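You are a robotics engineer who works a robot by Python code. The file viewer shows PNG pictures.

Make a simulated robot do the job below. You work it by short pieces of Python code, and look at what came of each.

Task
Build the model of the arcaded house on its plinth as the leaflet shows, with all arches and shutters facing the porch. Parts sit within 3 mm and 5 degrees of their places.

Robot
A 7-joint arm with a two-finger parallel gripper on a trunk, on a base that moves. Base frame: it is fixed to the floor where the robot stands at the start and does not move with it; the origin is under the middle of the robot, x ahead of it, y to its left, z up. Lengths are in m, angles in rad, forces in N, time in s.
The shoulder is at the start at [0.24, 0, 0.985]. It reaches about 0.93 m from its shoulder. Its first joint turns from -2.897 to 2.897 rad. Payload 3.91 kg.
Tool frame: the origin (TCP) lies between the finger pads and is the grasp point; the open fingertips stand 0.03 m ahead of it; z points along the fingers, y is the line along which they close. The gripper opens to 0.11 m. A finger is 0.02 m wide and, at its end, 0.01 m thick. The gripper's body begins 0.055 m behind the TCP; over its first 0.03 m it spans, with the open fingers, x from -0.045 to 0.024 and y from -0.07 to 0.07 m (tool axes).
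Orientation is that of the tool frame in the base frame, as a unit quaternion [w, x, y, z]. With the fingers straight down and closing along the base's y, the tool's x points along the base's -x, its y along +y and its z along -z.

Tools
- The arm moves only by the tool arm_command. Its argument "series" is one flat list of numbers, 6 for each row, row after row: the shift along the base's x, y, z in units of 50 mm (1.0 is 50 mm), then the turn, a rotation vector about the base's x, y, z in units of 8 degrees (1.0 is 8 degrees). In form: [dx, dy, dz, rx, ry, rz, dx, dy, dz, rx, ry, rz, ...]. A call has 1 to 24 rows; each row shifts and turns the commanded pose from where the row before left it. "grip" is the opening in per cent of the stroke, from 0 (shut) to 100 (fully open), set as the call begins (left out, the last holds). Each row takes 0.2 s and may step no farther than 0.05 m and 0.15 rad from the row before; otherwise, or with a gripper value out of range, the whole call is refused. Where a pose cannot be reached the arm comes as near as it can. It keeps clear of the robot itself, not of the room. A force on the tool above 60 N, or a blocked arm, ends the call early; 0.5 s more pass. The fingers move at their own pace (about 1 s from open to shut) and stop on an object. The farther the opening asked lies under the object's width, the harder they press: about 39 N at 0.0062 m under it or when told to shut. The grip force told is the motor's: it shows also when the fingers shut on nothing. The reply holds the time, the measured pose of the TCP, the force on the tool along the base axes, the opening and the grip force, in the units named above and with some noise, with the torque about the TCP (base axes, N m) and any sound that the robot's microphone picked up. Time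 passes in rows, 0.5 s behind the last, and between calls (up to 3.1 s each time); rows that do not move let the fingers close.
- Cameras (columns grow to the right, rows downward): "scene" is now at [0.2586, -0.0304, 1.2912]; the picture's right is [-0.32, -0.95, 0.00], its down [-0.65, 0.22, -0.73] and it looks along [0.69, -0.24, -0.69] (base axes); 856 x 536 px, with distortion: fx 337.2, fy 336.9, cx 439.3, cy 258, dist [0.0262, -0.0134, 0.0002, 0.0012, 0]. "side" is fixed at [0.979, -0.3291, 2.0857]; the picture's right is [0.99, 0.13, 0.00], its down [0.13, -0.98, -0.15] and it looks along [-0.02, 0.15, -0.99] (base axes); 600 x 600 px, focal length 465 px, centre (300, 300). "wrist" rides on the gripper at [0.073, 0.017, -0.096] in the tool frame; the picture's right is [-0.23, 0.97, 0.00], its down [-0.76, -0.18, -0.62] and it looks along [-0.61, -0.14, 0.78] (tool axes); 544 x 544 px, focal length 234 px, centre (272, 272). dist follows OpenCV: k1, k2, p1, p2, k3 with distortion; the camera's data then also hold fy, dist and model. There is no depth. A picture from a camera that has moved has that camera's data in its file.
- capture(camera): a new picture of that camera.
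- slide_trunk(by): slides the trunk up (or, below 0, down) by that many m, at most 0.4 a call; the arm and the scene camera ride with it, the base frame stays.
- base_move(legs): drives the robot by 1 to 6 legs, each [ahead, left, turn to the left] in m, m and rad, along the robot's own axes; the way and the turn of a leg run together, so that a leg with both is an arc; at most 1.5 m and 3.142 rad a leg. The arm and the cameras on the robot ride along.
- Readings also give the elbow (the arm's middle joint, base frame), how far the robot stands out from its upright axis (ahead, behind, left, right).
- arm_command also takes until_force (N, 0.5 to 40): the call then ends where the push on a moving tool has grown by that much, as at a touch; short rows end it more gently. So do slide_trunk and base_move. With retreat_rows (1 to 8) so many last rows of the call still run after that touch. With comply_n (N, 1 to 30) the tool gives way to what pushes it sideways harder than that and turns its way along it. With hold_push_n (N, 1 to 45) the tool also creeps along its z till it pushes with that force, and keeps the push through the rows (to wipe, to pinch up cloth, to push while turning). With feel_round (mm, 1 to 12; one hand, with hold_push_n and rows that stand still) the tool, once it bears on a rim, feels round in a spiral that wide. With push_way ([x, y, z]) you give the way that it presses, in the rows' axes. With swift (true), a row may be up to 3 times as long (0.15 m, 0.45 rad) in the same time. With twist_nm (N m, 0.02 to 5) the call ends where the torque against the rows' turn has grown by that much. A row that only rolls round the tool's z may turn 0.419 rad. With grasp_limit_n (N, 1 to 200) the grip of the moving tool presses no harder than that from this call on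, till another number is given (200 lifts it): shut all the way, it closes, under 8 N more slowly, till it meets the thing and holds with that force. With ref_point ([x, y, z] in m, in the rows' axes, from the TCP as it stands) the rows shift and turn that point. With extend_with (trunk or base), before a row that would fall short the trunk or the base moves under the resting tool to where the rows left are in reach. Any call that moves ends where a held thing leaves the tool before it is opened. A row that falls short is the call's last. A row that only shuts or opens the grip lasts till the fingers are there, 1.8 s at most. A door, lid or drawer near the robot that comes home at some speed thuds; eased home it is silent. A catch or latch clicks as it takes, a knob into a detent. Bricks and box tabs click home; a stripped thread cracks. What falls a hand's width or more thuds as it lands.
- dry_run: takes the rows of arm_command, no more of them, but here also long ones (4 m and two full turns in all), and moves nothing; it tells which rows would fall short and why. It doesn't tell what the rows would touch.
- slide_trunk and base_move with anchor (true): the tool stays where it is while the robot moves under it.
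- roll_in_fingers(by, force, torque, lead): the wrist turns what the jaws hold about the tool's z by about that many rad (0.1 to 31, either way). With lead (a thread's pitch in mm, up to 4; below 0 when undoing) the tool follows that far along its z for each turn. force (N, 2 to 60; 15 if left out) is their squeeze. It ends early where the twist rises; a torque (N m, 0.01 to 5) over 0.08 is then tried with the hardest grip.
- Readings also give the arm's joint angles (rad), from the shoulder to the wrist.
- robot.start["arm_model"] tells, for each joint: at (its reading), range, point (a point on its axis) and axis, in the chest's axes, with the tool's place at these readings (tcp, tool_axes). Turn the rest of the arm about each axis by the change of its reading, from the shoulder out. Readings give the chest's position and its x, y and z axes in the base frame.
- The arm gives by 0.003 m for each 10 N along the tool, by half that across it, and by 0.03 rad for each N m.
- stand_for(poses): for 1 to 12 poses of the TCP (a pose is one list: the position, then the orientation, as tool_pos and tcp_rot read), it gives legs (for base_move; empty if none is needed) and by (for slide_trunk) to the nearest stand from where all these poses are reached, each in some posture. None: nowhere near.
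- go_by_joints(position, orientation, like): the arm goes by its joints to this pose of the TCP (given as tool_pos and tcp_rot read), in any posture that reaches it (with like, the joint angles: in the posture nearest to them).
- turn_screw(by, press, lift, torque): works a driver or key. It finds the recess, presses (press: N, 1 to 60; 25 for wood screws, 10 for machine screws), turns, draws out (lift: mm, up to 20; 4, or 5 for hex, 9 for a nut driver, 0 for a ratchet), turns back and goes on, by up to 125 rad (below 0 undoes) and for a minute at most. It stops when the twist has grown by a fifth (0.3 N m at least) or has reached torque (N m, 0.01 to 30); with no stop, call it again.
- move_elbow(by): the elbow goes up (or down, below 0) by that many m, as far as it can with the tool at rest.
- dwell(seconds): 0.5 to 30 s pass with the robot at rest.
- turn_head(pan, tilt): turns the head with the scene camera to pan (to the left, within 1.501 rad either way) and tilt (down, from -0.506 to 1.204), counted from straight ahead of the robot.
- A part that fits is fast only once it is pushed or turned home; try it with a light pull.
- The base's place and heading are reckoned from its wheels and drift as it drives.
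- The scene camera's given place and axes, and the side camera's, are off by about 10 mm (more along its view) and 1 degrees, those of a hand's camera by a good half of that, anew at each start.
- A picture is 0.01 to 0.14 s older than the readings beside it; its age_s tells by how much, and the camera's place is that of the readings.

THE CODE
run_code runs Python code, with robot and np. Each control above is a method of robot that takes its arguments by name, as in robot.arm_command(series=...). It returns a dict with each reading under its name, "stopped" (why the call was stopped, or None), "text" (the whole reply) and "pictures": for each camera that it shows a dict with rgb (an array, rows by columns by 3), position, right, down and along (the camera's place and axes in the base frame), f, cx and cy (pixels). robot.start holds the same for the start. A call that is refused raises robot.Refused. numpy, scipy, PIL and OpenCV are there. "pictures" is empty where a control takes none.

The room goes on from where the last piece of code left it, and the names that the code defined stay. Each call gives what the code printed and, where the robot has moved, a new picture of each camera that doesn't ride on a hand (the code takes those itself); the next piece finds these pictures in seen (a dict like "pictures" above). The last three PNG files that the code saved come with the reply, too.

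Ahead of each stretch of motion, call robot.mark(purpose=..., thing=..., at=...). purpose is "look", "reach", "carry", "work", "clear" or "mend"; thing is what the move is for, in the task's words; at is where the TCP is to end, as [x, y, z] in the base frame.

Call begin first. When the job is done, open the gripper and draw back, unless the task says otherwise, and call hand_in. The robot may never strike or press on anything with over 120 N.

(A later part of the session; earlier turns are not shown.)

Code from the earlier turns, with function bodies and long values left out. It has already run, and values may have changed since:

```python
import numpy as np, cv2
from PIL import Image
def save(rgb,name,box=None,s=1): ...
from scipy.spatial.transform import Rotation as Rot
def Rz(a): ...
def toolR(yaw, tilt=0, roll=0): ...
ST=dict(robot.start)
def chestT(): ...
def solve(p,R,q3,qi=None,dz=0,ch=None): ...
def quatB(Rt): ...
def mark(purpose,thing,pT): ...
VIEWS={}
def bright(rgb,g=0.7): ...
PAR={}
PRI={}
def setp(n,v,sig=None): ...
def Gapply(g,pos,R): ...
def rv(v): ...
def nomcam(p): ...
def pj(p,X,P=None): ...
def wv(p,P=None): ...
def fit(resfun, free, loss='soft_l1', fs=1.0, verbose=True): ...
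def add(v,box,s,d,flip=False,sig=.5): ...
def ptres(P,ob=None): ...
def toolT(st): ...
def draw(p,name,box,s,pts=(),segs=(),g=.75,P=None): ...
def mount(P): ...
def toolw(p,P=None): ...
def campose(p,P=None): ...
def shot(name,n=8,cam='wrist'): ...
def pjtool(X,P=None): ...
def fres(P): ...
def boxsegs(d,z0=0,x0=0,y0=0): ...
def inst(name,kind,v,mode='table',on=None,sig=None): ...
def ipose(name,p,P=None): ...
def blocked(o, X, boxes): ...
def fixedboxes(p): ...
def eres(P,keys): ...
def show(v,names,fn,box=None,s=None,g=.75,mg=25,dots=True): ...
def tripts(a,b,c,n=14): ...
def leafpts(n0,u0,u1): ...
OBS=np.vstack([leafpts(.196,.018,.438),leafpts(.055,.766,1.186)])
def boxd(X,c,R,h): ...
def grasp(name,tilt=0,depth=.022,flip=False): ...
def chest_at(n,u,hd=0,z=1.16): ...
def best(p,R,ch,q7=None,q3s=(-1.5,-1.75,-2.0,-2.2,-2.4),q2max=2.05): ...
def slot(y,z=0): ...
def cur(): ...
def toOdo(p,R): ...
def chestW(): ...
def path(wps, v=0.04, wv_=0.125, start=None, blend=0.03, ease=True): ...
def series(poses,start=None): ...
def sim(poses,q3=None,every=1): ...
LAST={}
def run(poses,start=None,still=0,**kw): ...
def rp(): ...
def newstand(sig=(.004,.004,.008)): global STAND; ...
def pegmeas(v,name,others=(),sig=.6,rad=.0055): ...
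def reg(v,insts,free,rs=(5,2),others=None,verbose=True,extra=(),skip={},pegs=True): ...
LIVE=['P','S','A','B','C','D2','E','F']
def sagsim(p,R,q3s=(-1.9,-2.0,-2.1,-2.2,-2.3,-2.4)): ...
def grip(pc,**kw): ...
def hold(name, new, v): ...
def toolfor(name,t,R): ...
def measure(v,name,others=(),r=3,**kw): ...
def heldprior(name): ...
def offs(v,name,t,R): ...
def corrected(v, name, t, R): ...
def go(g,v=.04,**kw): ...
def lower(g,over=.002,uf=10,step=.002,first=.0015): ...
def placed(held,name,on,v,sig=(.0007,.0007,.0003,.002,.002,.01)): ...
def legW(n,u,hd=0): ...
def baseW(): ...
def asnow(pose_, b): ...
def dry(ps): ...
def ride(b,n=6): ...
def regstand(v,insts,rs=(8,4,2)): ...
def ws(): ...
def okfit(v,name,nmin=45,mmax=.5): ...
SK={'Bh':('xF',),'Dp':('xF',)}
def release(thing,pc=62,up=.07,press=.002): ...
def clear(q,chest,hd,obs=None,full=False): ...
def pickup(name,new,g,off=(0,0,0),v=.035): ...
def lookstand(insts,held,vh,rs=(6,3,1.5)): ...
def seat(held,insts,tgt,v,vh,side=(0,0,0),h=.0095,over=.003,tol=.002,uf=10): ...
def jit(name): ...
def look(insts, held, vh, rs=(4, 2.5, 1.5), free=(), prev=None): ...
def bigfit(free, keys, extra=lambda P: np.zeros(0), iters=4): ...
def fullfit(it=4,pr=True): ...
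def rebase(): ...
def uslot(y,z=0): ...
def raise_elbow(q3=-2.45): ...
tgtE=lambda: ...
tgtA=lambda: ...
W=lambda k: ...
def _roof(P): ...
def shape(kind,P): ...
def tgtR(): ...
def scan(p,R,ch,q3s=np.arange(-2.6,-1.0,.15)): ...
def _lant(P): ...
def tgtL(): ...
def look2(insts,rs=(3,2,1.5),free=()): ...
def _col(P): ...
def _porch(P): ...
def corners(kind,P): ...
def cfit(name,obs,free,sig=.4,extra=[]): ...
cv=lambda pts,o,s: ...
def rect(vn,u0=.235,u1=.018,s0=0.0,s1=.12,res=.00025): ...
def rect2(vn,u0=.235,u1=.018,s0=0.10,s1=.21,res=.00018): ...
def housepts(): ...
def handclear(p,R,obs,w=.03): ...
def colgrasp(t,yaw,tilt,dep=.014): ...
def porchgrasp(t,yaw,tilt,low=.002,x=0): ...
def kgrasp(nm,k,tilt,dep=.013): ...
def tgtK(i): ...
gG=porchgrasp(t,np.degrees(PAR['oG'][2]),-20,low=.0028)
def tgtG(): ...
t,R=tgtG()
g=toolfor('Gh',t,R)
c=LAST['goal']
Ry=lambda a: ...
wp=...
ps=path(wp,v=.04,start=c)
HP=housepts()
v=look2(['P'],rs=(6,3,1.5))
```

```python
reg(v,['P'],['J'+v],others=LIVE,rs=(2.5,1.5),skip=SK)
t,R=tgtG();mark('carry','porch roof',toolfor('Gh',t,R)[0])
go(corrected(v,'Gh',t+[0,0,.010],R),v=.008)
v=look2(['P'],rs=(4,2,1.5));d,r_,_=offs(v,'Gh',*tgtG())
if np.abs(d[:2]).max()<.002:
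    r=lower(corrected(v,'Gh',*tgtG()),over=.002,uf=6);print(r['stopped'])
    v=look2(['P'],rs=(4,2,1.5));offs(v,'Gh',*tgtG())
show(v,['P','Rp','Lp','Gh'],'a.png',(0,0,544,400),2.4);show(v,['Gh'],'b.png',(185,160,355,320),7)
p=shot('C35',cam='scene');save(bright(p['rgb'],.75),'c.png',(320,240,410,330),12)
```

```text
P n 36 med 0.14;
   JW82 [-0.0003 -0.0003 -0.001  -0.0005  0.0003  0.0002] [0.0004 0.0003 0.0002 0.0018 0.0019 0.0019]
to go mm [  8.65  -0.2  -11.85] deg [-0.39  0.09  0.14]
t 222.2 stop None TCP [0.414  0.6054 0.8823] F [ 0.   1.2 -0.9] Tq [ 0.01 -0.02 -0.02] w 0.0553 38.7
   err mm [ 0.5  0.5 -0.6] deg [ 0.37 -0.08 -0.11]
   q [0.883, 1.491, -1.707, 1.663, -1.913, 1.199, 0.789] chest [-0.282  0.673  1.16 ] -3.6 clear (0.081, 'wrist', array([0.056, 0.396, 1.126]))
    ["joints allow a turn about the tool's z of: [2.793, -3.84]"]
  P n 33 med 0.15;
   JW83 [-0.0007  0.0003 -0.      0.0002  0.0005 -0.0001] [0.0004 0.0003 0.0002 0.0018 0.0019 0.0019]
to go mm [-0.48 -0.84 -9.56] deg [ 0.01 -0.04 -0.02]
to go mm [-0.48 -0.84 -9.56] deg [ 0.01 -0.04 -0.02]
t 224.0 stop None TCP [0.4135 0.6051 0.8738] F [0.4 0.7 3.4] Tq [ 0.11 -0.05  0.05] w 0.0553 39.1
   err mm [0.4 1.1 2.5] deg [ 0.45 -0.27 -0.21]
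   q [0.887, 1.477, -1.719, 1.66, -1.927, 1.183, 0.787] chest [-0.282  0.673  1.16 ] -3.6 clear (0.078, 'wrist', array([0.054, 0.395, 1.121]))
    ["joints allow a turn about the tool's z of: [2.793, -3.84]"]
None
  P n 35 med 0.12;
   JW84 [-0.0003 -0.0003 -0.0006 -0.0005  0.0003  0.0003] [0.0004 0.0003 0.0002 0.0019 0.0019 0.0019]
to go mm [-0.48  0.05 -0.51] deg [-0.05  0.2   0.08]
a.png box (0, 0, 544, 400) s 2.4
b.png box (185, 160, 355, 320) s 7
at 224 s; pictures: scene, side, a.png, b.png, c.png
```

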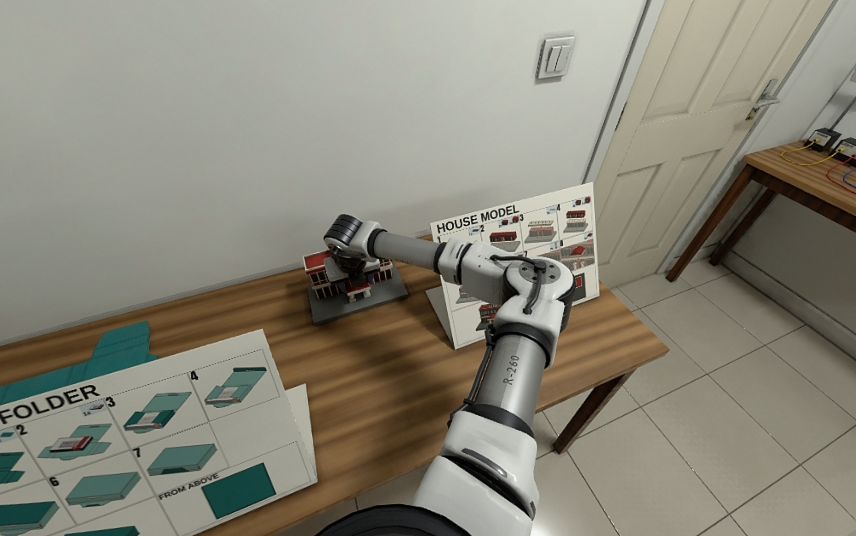

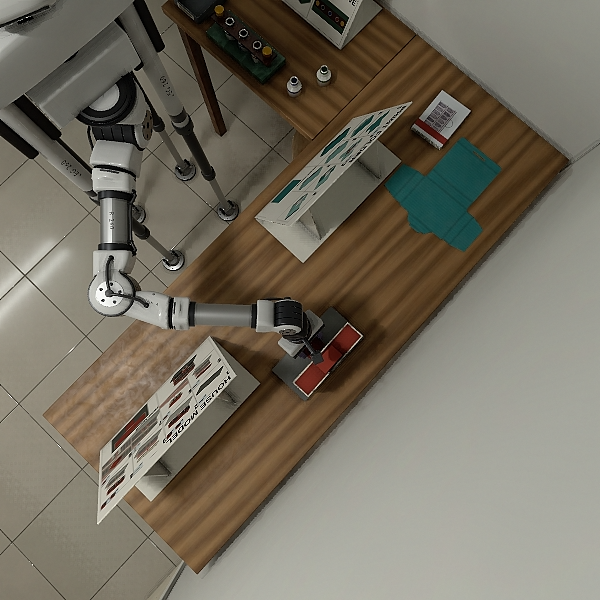

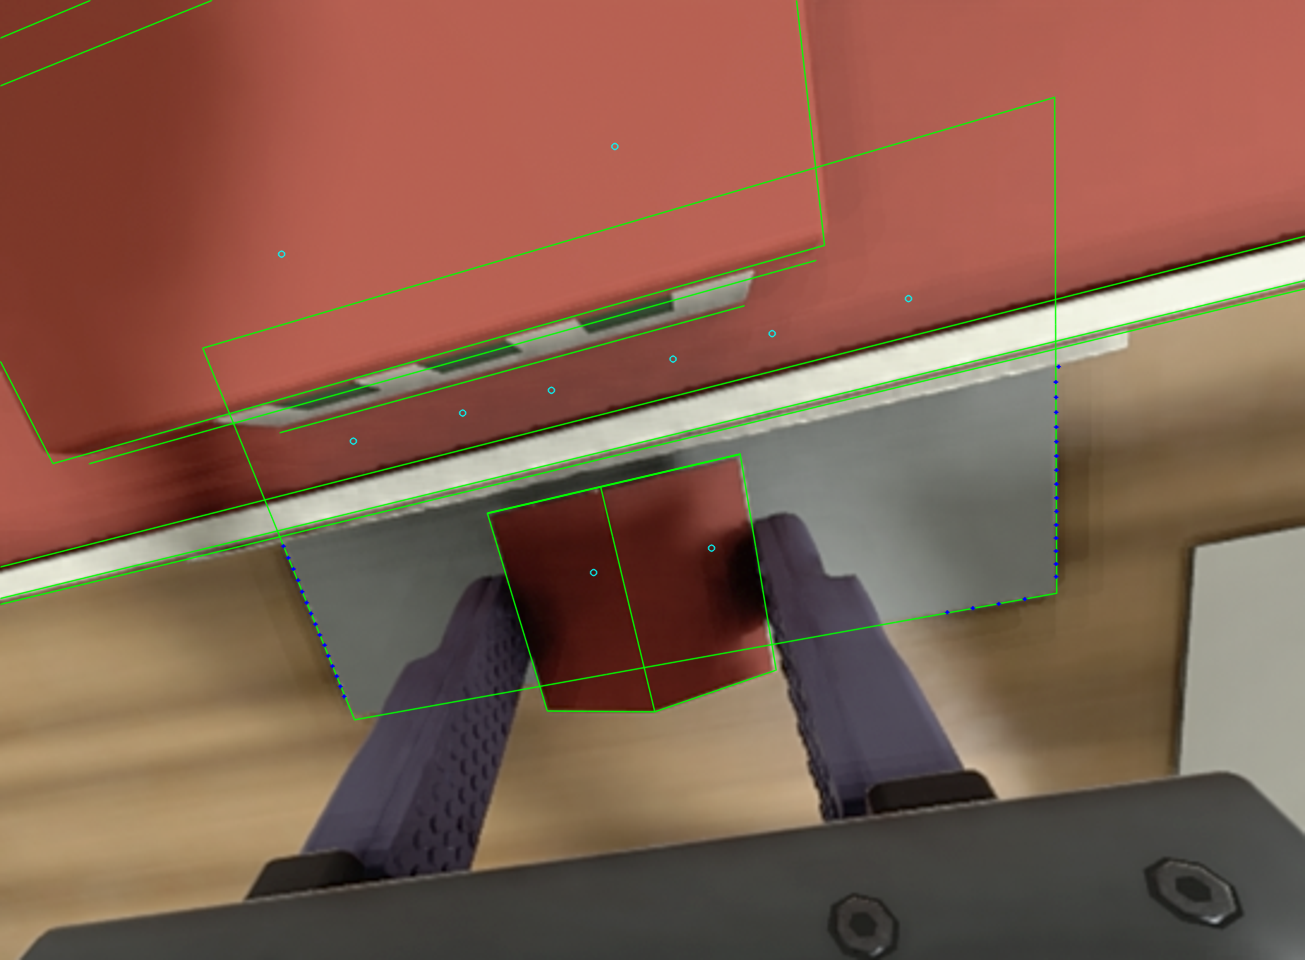

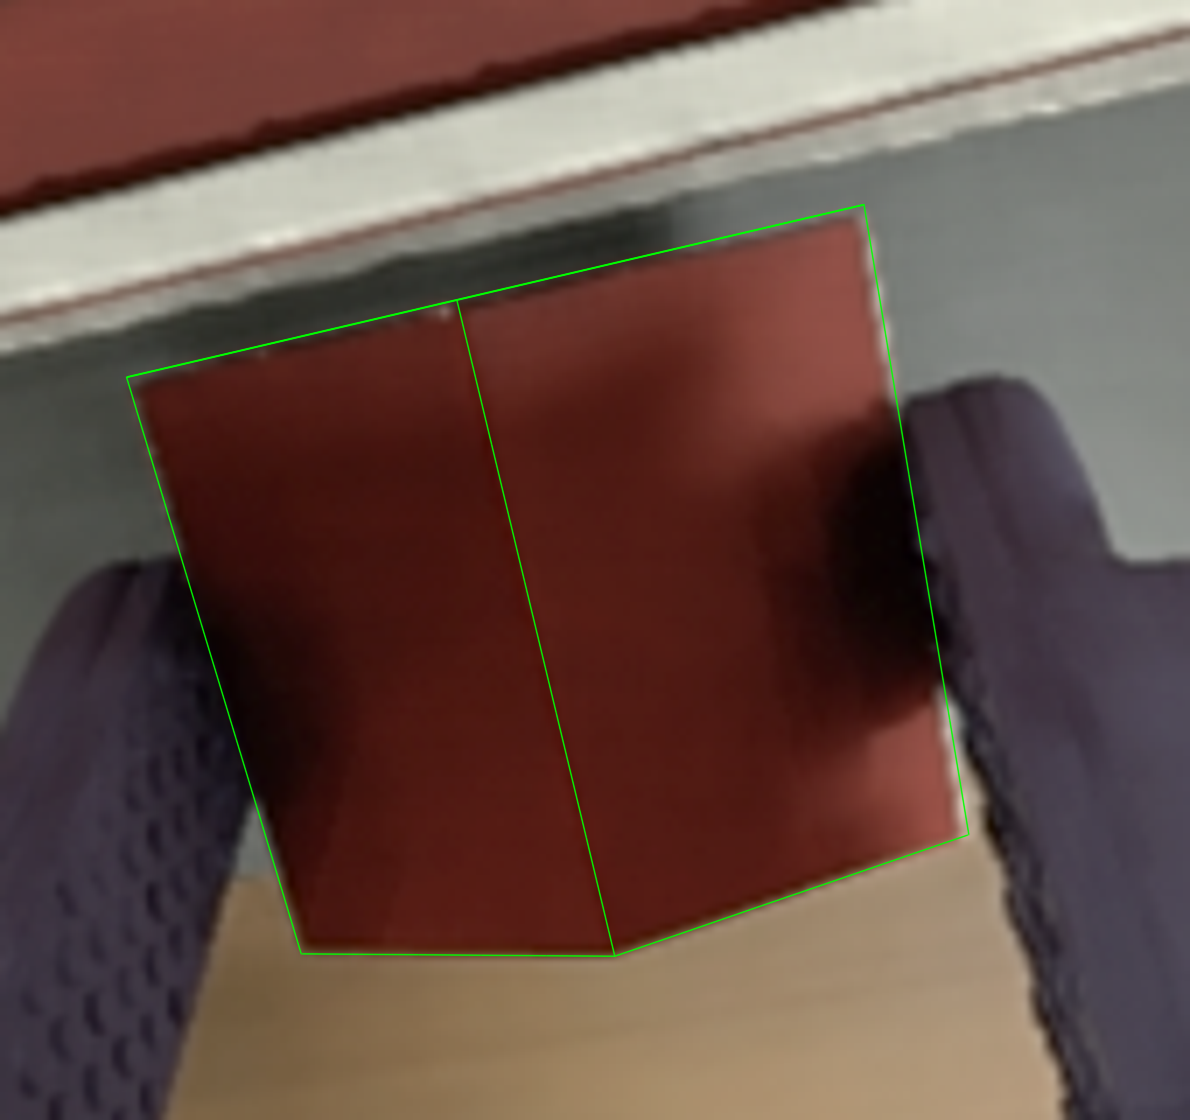

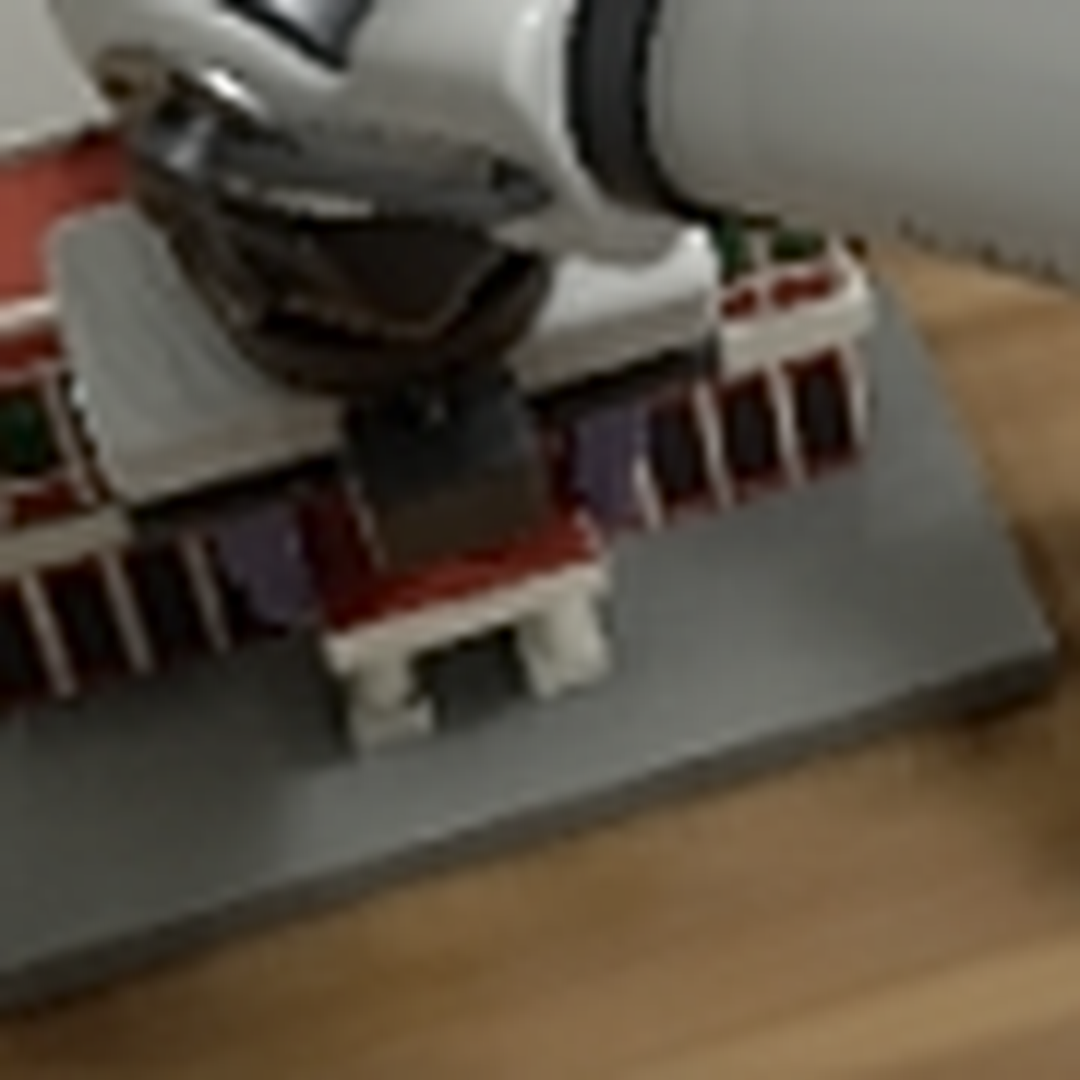

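```python
c=LAST['goal'];pe=np.array([.30,.61,.96]);mark('clear','porch roof',pe)
run([(c[0]+[0,0,.0022],c[1])],start=c,grip=70,still=1)
placed('Gh','Gp','P',[-.027,0,PAR['d_plinth'][2]+.045,0,0,0],sig=(.002,.002,.002,.03,.03,.03))
c=LAST['goal'];wp=[(c[0]-.045*c[1][:,2],c[1],.025),(pe,toolR(0,np.radians(-35)))]
ps=path(wp,v=.035,start=c);sim(ps,every=3);run(ps,start=c)
v=look2(['P'],rs=(5,2.5,1.5));vF=v
save(bright(VIEWS[v]['rgb'],.8),'a.png',(60,0,500,330),3)
show(v,['P','Sp','Rp','Lp','K1p','K2p','Gp'],'b.png',(60,0,500,330),3,dots=False)
```

```text
t 224.7 stop None TCP [0.4134 0.6054 0.8737] F [-0.1 -0.4  1.1] Tq [ 0.01 -0.    0.  ] w 0.0771 0.0
   err mm [0.4 1.3 0.2] deg [-0.01  0.08 -0.26]
   q [0.883, 1.48, -1.721, 1.66, -1.929, 1.189, 0.791] chest [-0.282  0.673  1.16 ] -3.6 clear (0.079, 'wrist', array([0.056, 0.396, 1.122]))
    ["joints allow a turn about the tool's z of: [2.793, -3.84]"]
0 [0.411 0.604 0.88 ] [ 0.89  1.49 -1.72  1.68 -1.92  1.2   0.79]  (0.081, 'wrist', array([0.054, 0.394, 1.125]))
3 [0.363 0.606 0.932] [ 1.03  1.55 -1.67  1.94 -1.98  1.21  0.92]  (0.099, 'body', array([0.013, 0.362, 1.149]))
6 [0.3  0.61 0.96] [ 1.22  1.56 -1.66  2.26 -2.18  1.19  1.1 ]  (0.086, 'body', array([-0.046,  0.331,  1.152]))
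t 226.6 stop None TCP [0.301  0.6104 0.9591] F [0.1 0.4 0. ] Tq [-0.01  0.01  0.03] w 0.0771 0.1
   err mm [ 1.   0.4 -0.9] deg [ 0.15 -0.12 -0.08]
   q [1.223, 1.55, -1.653, 2.258, -2.173, 1.196, 1.094] chest [-0.282  0.673  1.16 ] -3.6 clear (0.087, 'body', array([-0.047,  0.331,  1.149]))
    ["joints allow a turn about the tool's z of: [2.793, -4.538]"]
  P n 107 med 0.15;
   JW85 [-0.001   0.      0.0002 -0.0003  0.0013  0.0012] [0.0003 0.0004 0.0004 0.0017 0.0018 0.0014]
b.png box (60, 0, 500, 330) s 3
at 227 s; pictures: scene, side, a.png, b.png
```

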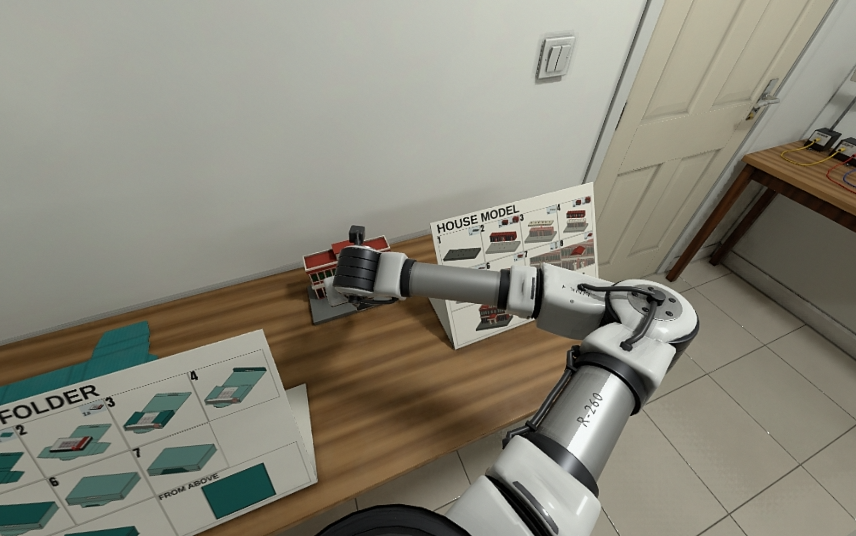

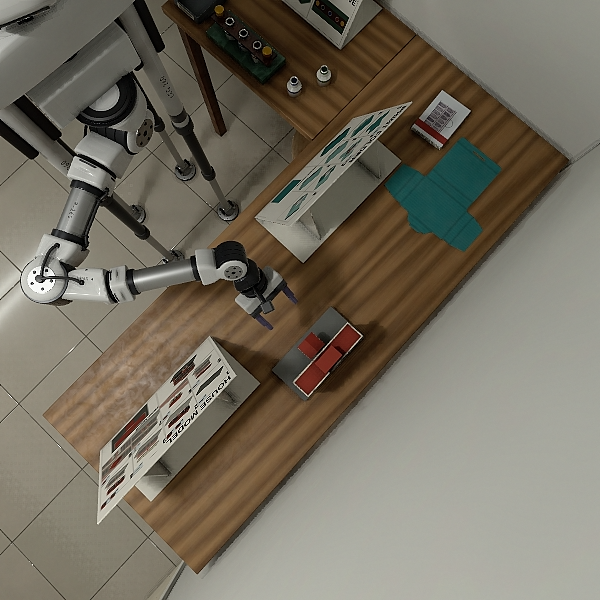

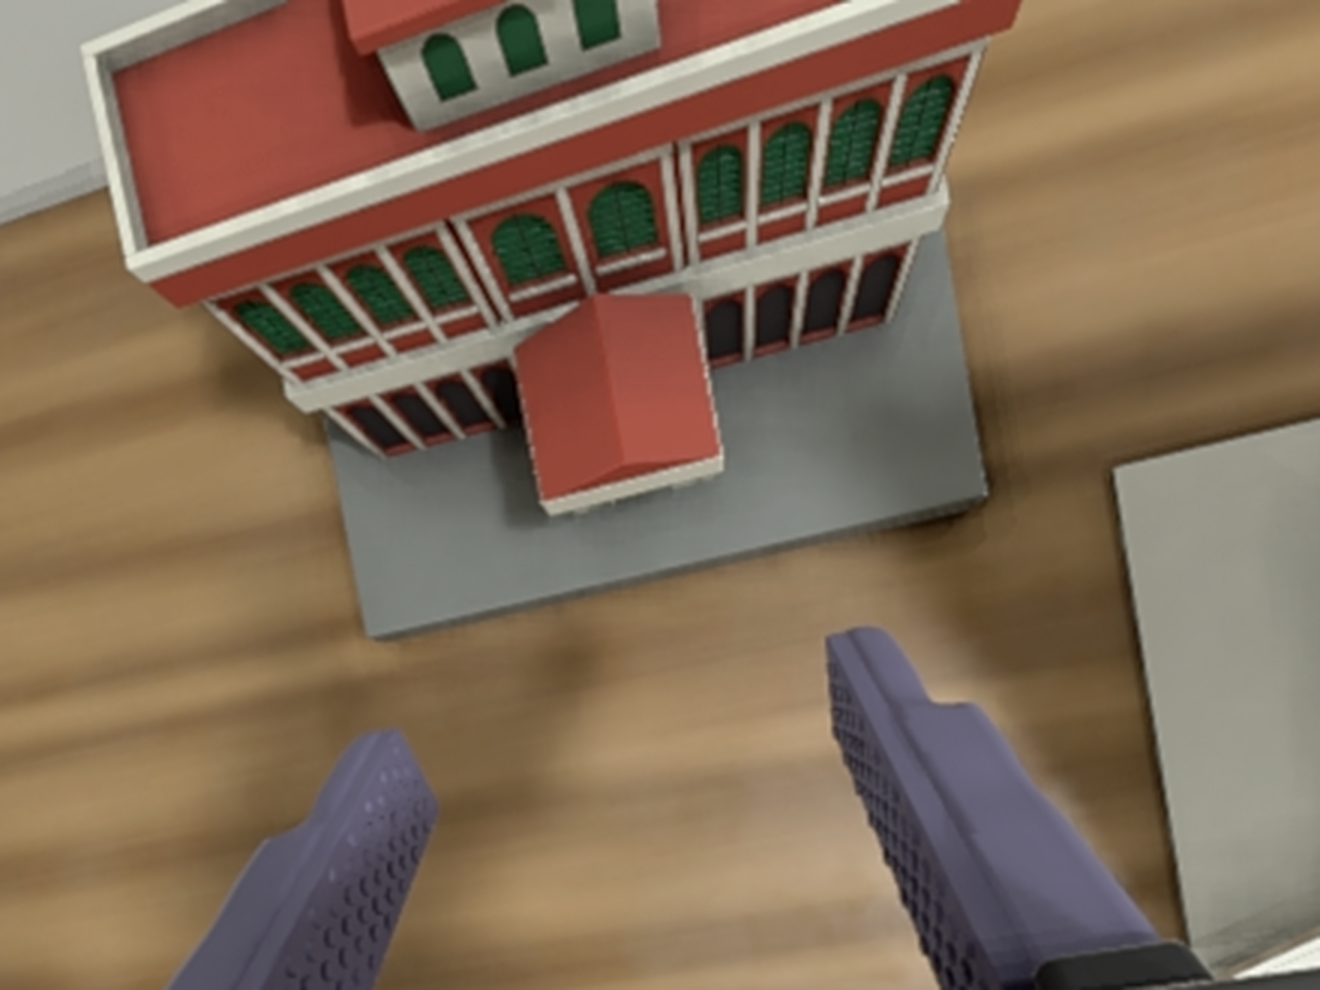

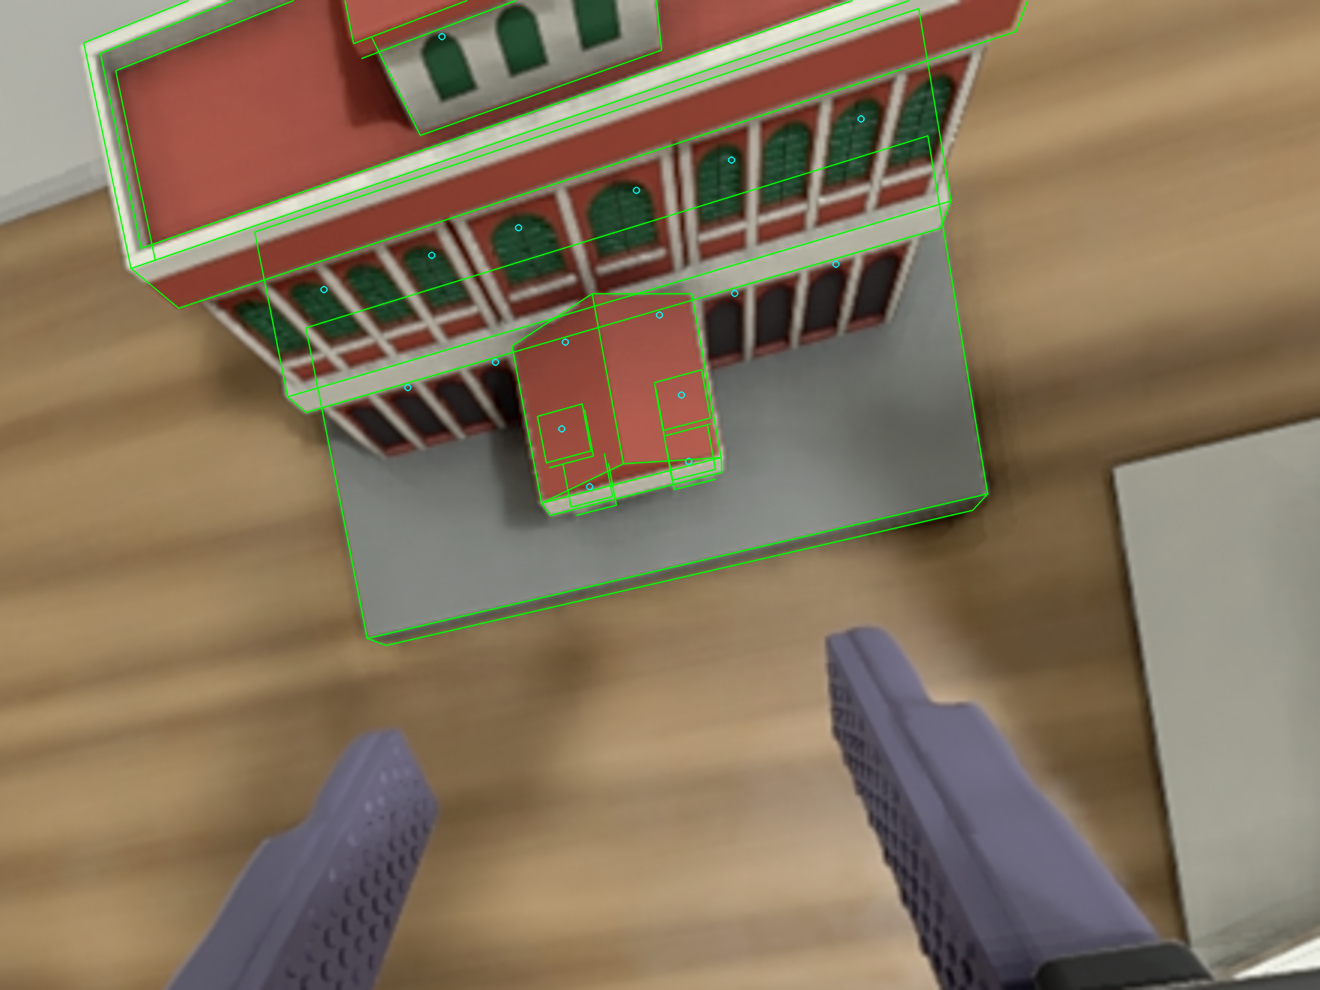

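```python
reg(vF,['P','Gp','Rp','Lp'],['J'+vF,'oGp','oRp','oLp'],others=LIVE,rs=(2,1.5),skip=SK,verbose=False)
tP,RP=ipose('P',None)
nom={'Dp':(.027,-.0637,.016),'Bp':(.027,0,.016),'Fp':(.027,.0637,.016),'Sp':(.027,0,.061),'Ep':(.027,-.0637,.071),'Ap':(.027,0,.071),'Cp':(.027,.0637,.071),'Rp':(.027,0,.116),'Lp':(.027,0,.126),'K2p':(-.027,-.0189,.016),'K1p':(-.027,.0189,.016),'Gp':(-.027,0,.061)}
for k,x in nom.items():
    t,R=ipose(k,None);print(k,((RP.T@(t-tP)-x)*1e3).round(1),np.degrees(Rot.from_matrix(RP.T@R).as_rotvec()).round(1))
p=shot('S40',cam='side');Image.fromarray(np.hstack([bright(VIEWS['S0']['rgb'],.75),bright(p['rgb'],.75)])).resize((1800,900),Image.BICUBIC).save('a.png')
save(bright(p['rgb'],.7),'b.png',(260,295,380,415),8);print(ST['gripper_width'],ST['force'])
```

```text
Dp [0.2 0.3 0.2] [0. 0. 0.]
Bp [0.  0.9 0. ] [-0.  -0.   0.3]
Fp [-0.1  0.3  0. ] [0. 0. 0.]
Sp [ 0.7  0.7 -0.2] [-0.   0.   0.1]
Ep [ 0.9  0.7 -0.6] [-0.   0.  -0.1]
Ap [ 0.2  1.  -0.7] [-0.1 -0.  -0. ]
Cp [ 0.1  0.2 -0.3] [ 0.1 -0.   0.1]
Rp [ 0.4  1.4 -0.2] [-0.  -0.   0.6]
Lp [0.2 0.8 0.1] [-0.  -0.   0.7]
K2p [ 0.5 -0.9 -0.2] [-0.   0.   0.1]
K1p [ 0.1 -0.4 -0.2] [-0.  -0.   0.2]
Gp [-1.1 -0.   2. ] [1.6 0.7 1.1]
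0.0771 [0.3, 0.3, 0.0]
at 227 s; pictures: a.png, b.png
```

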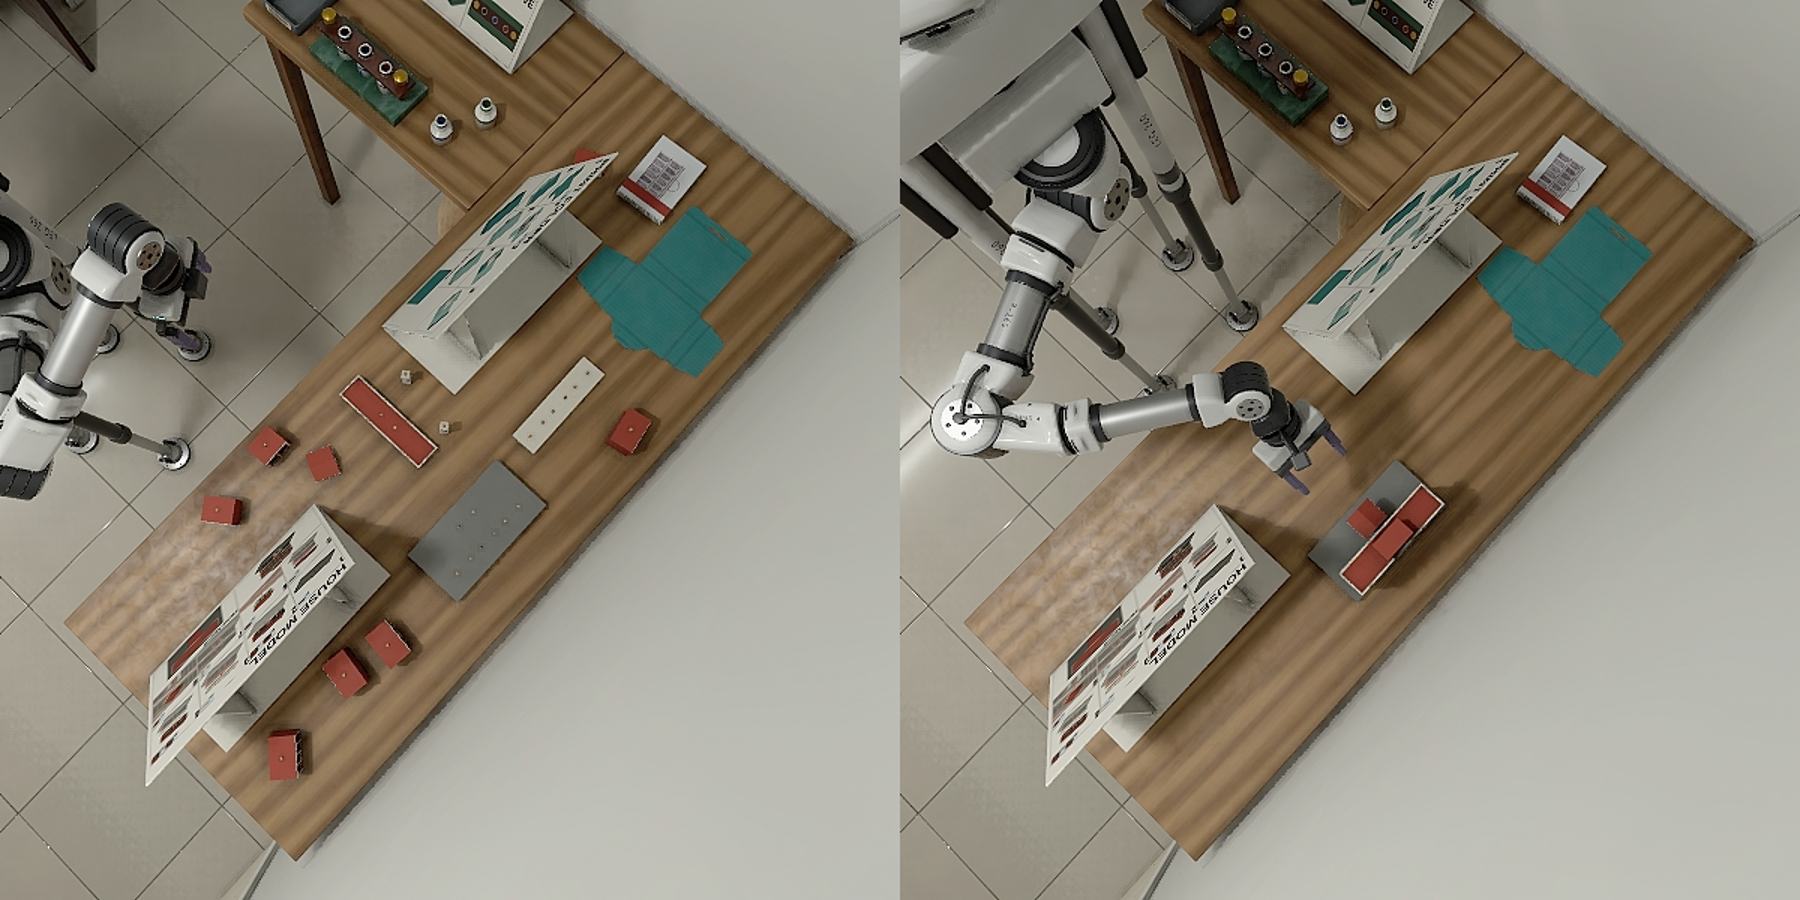

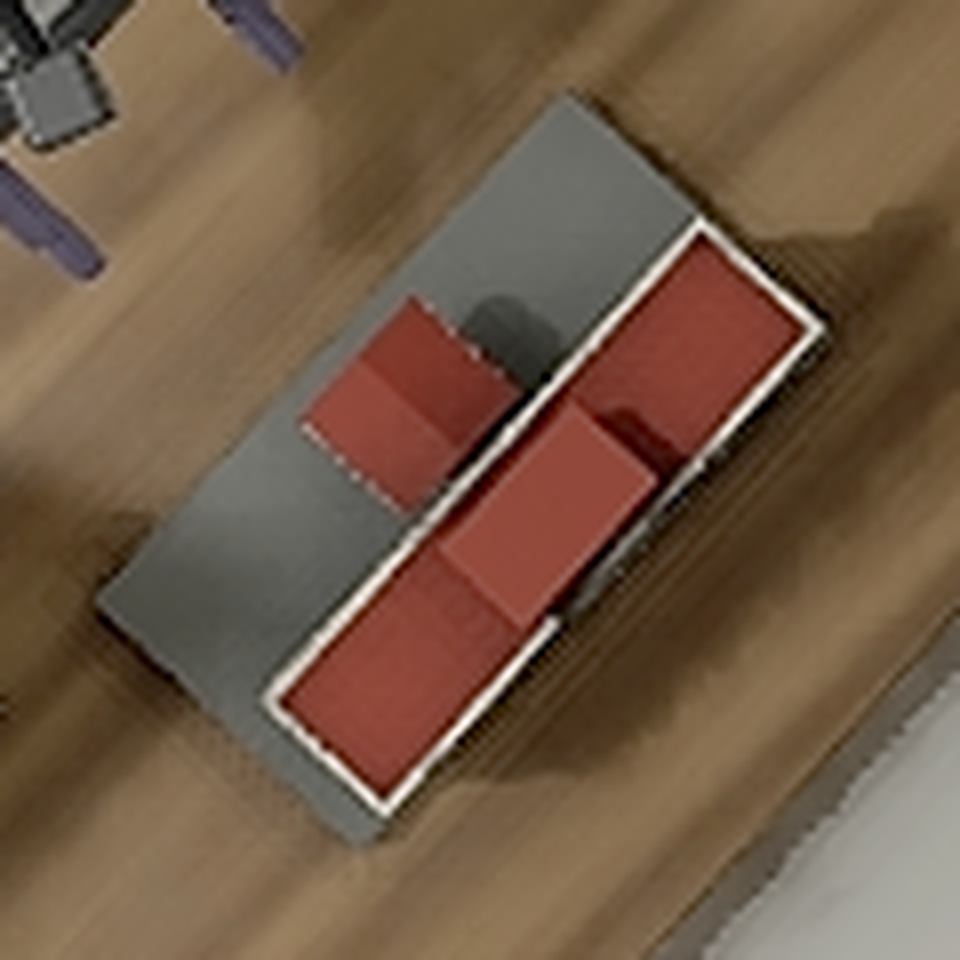

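Request:
hand_in()

```text
Handed in.
```

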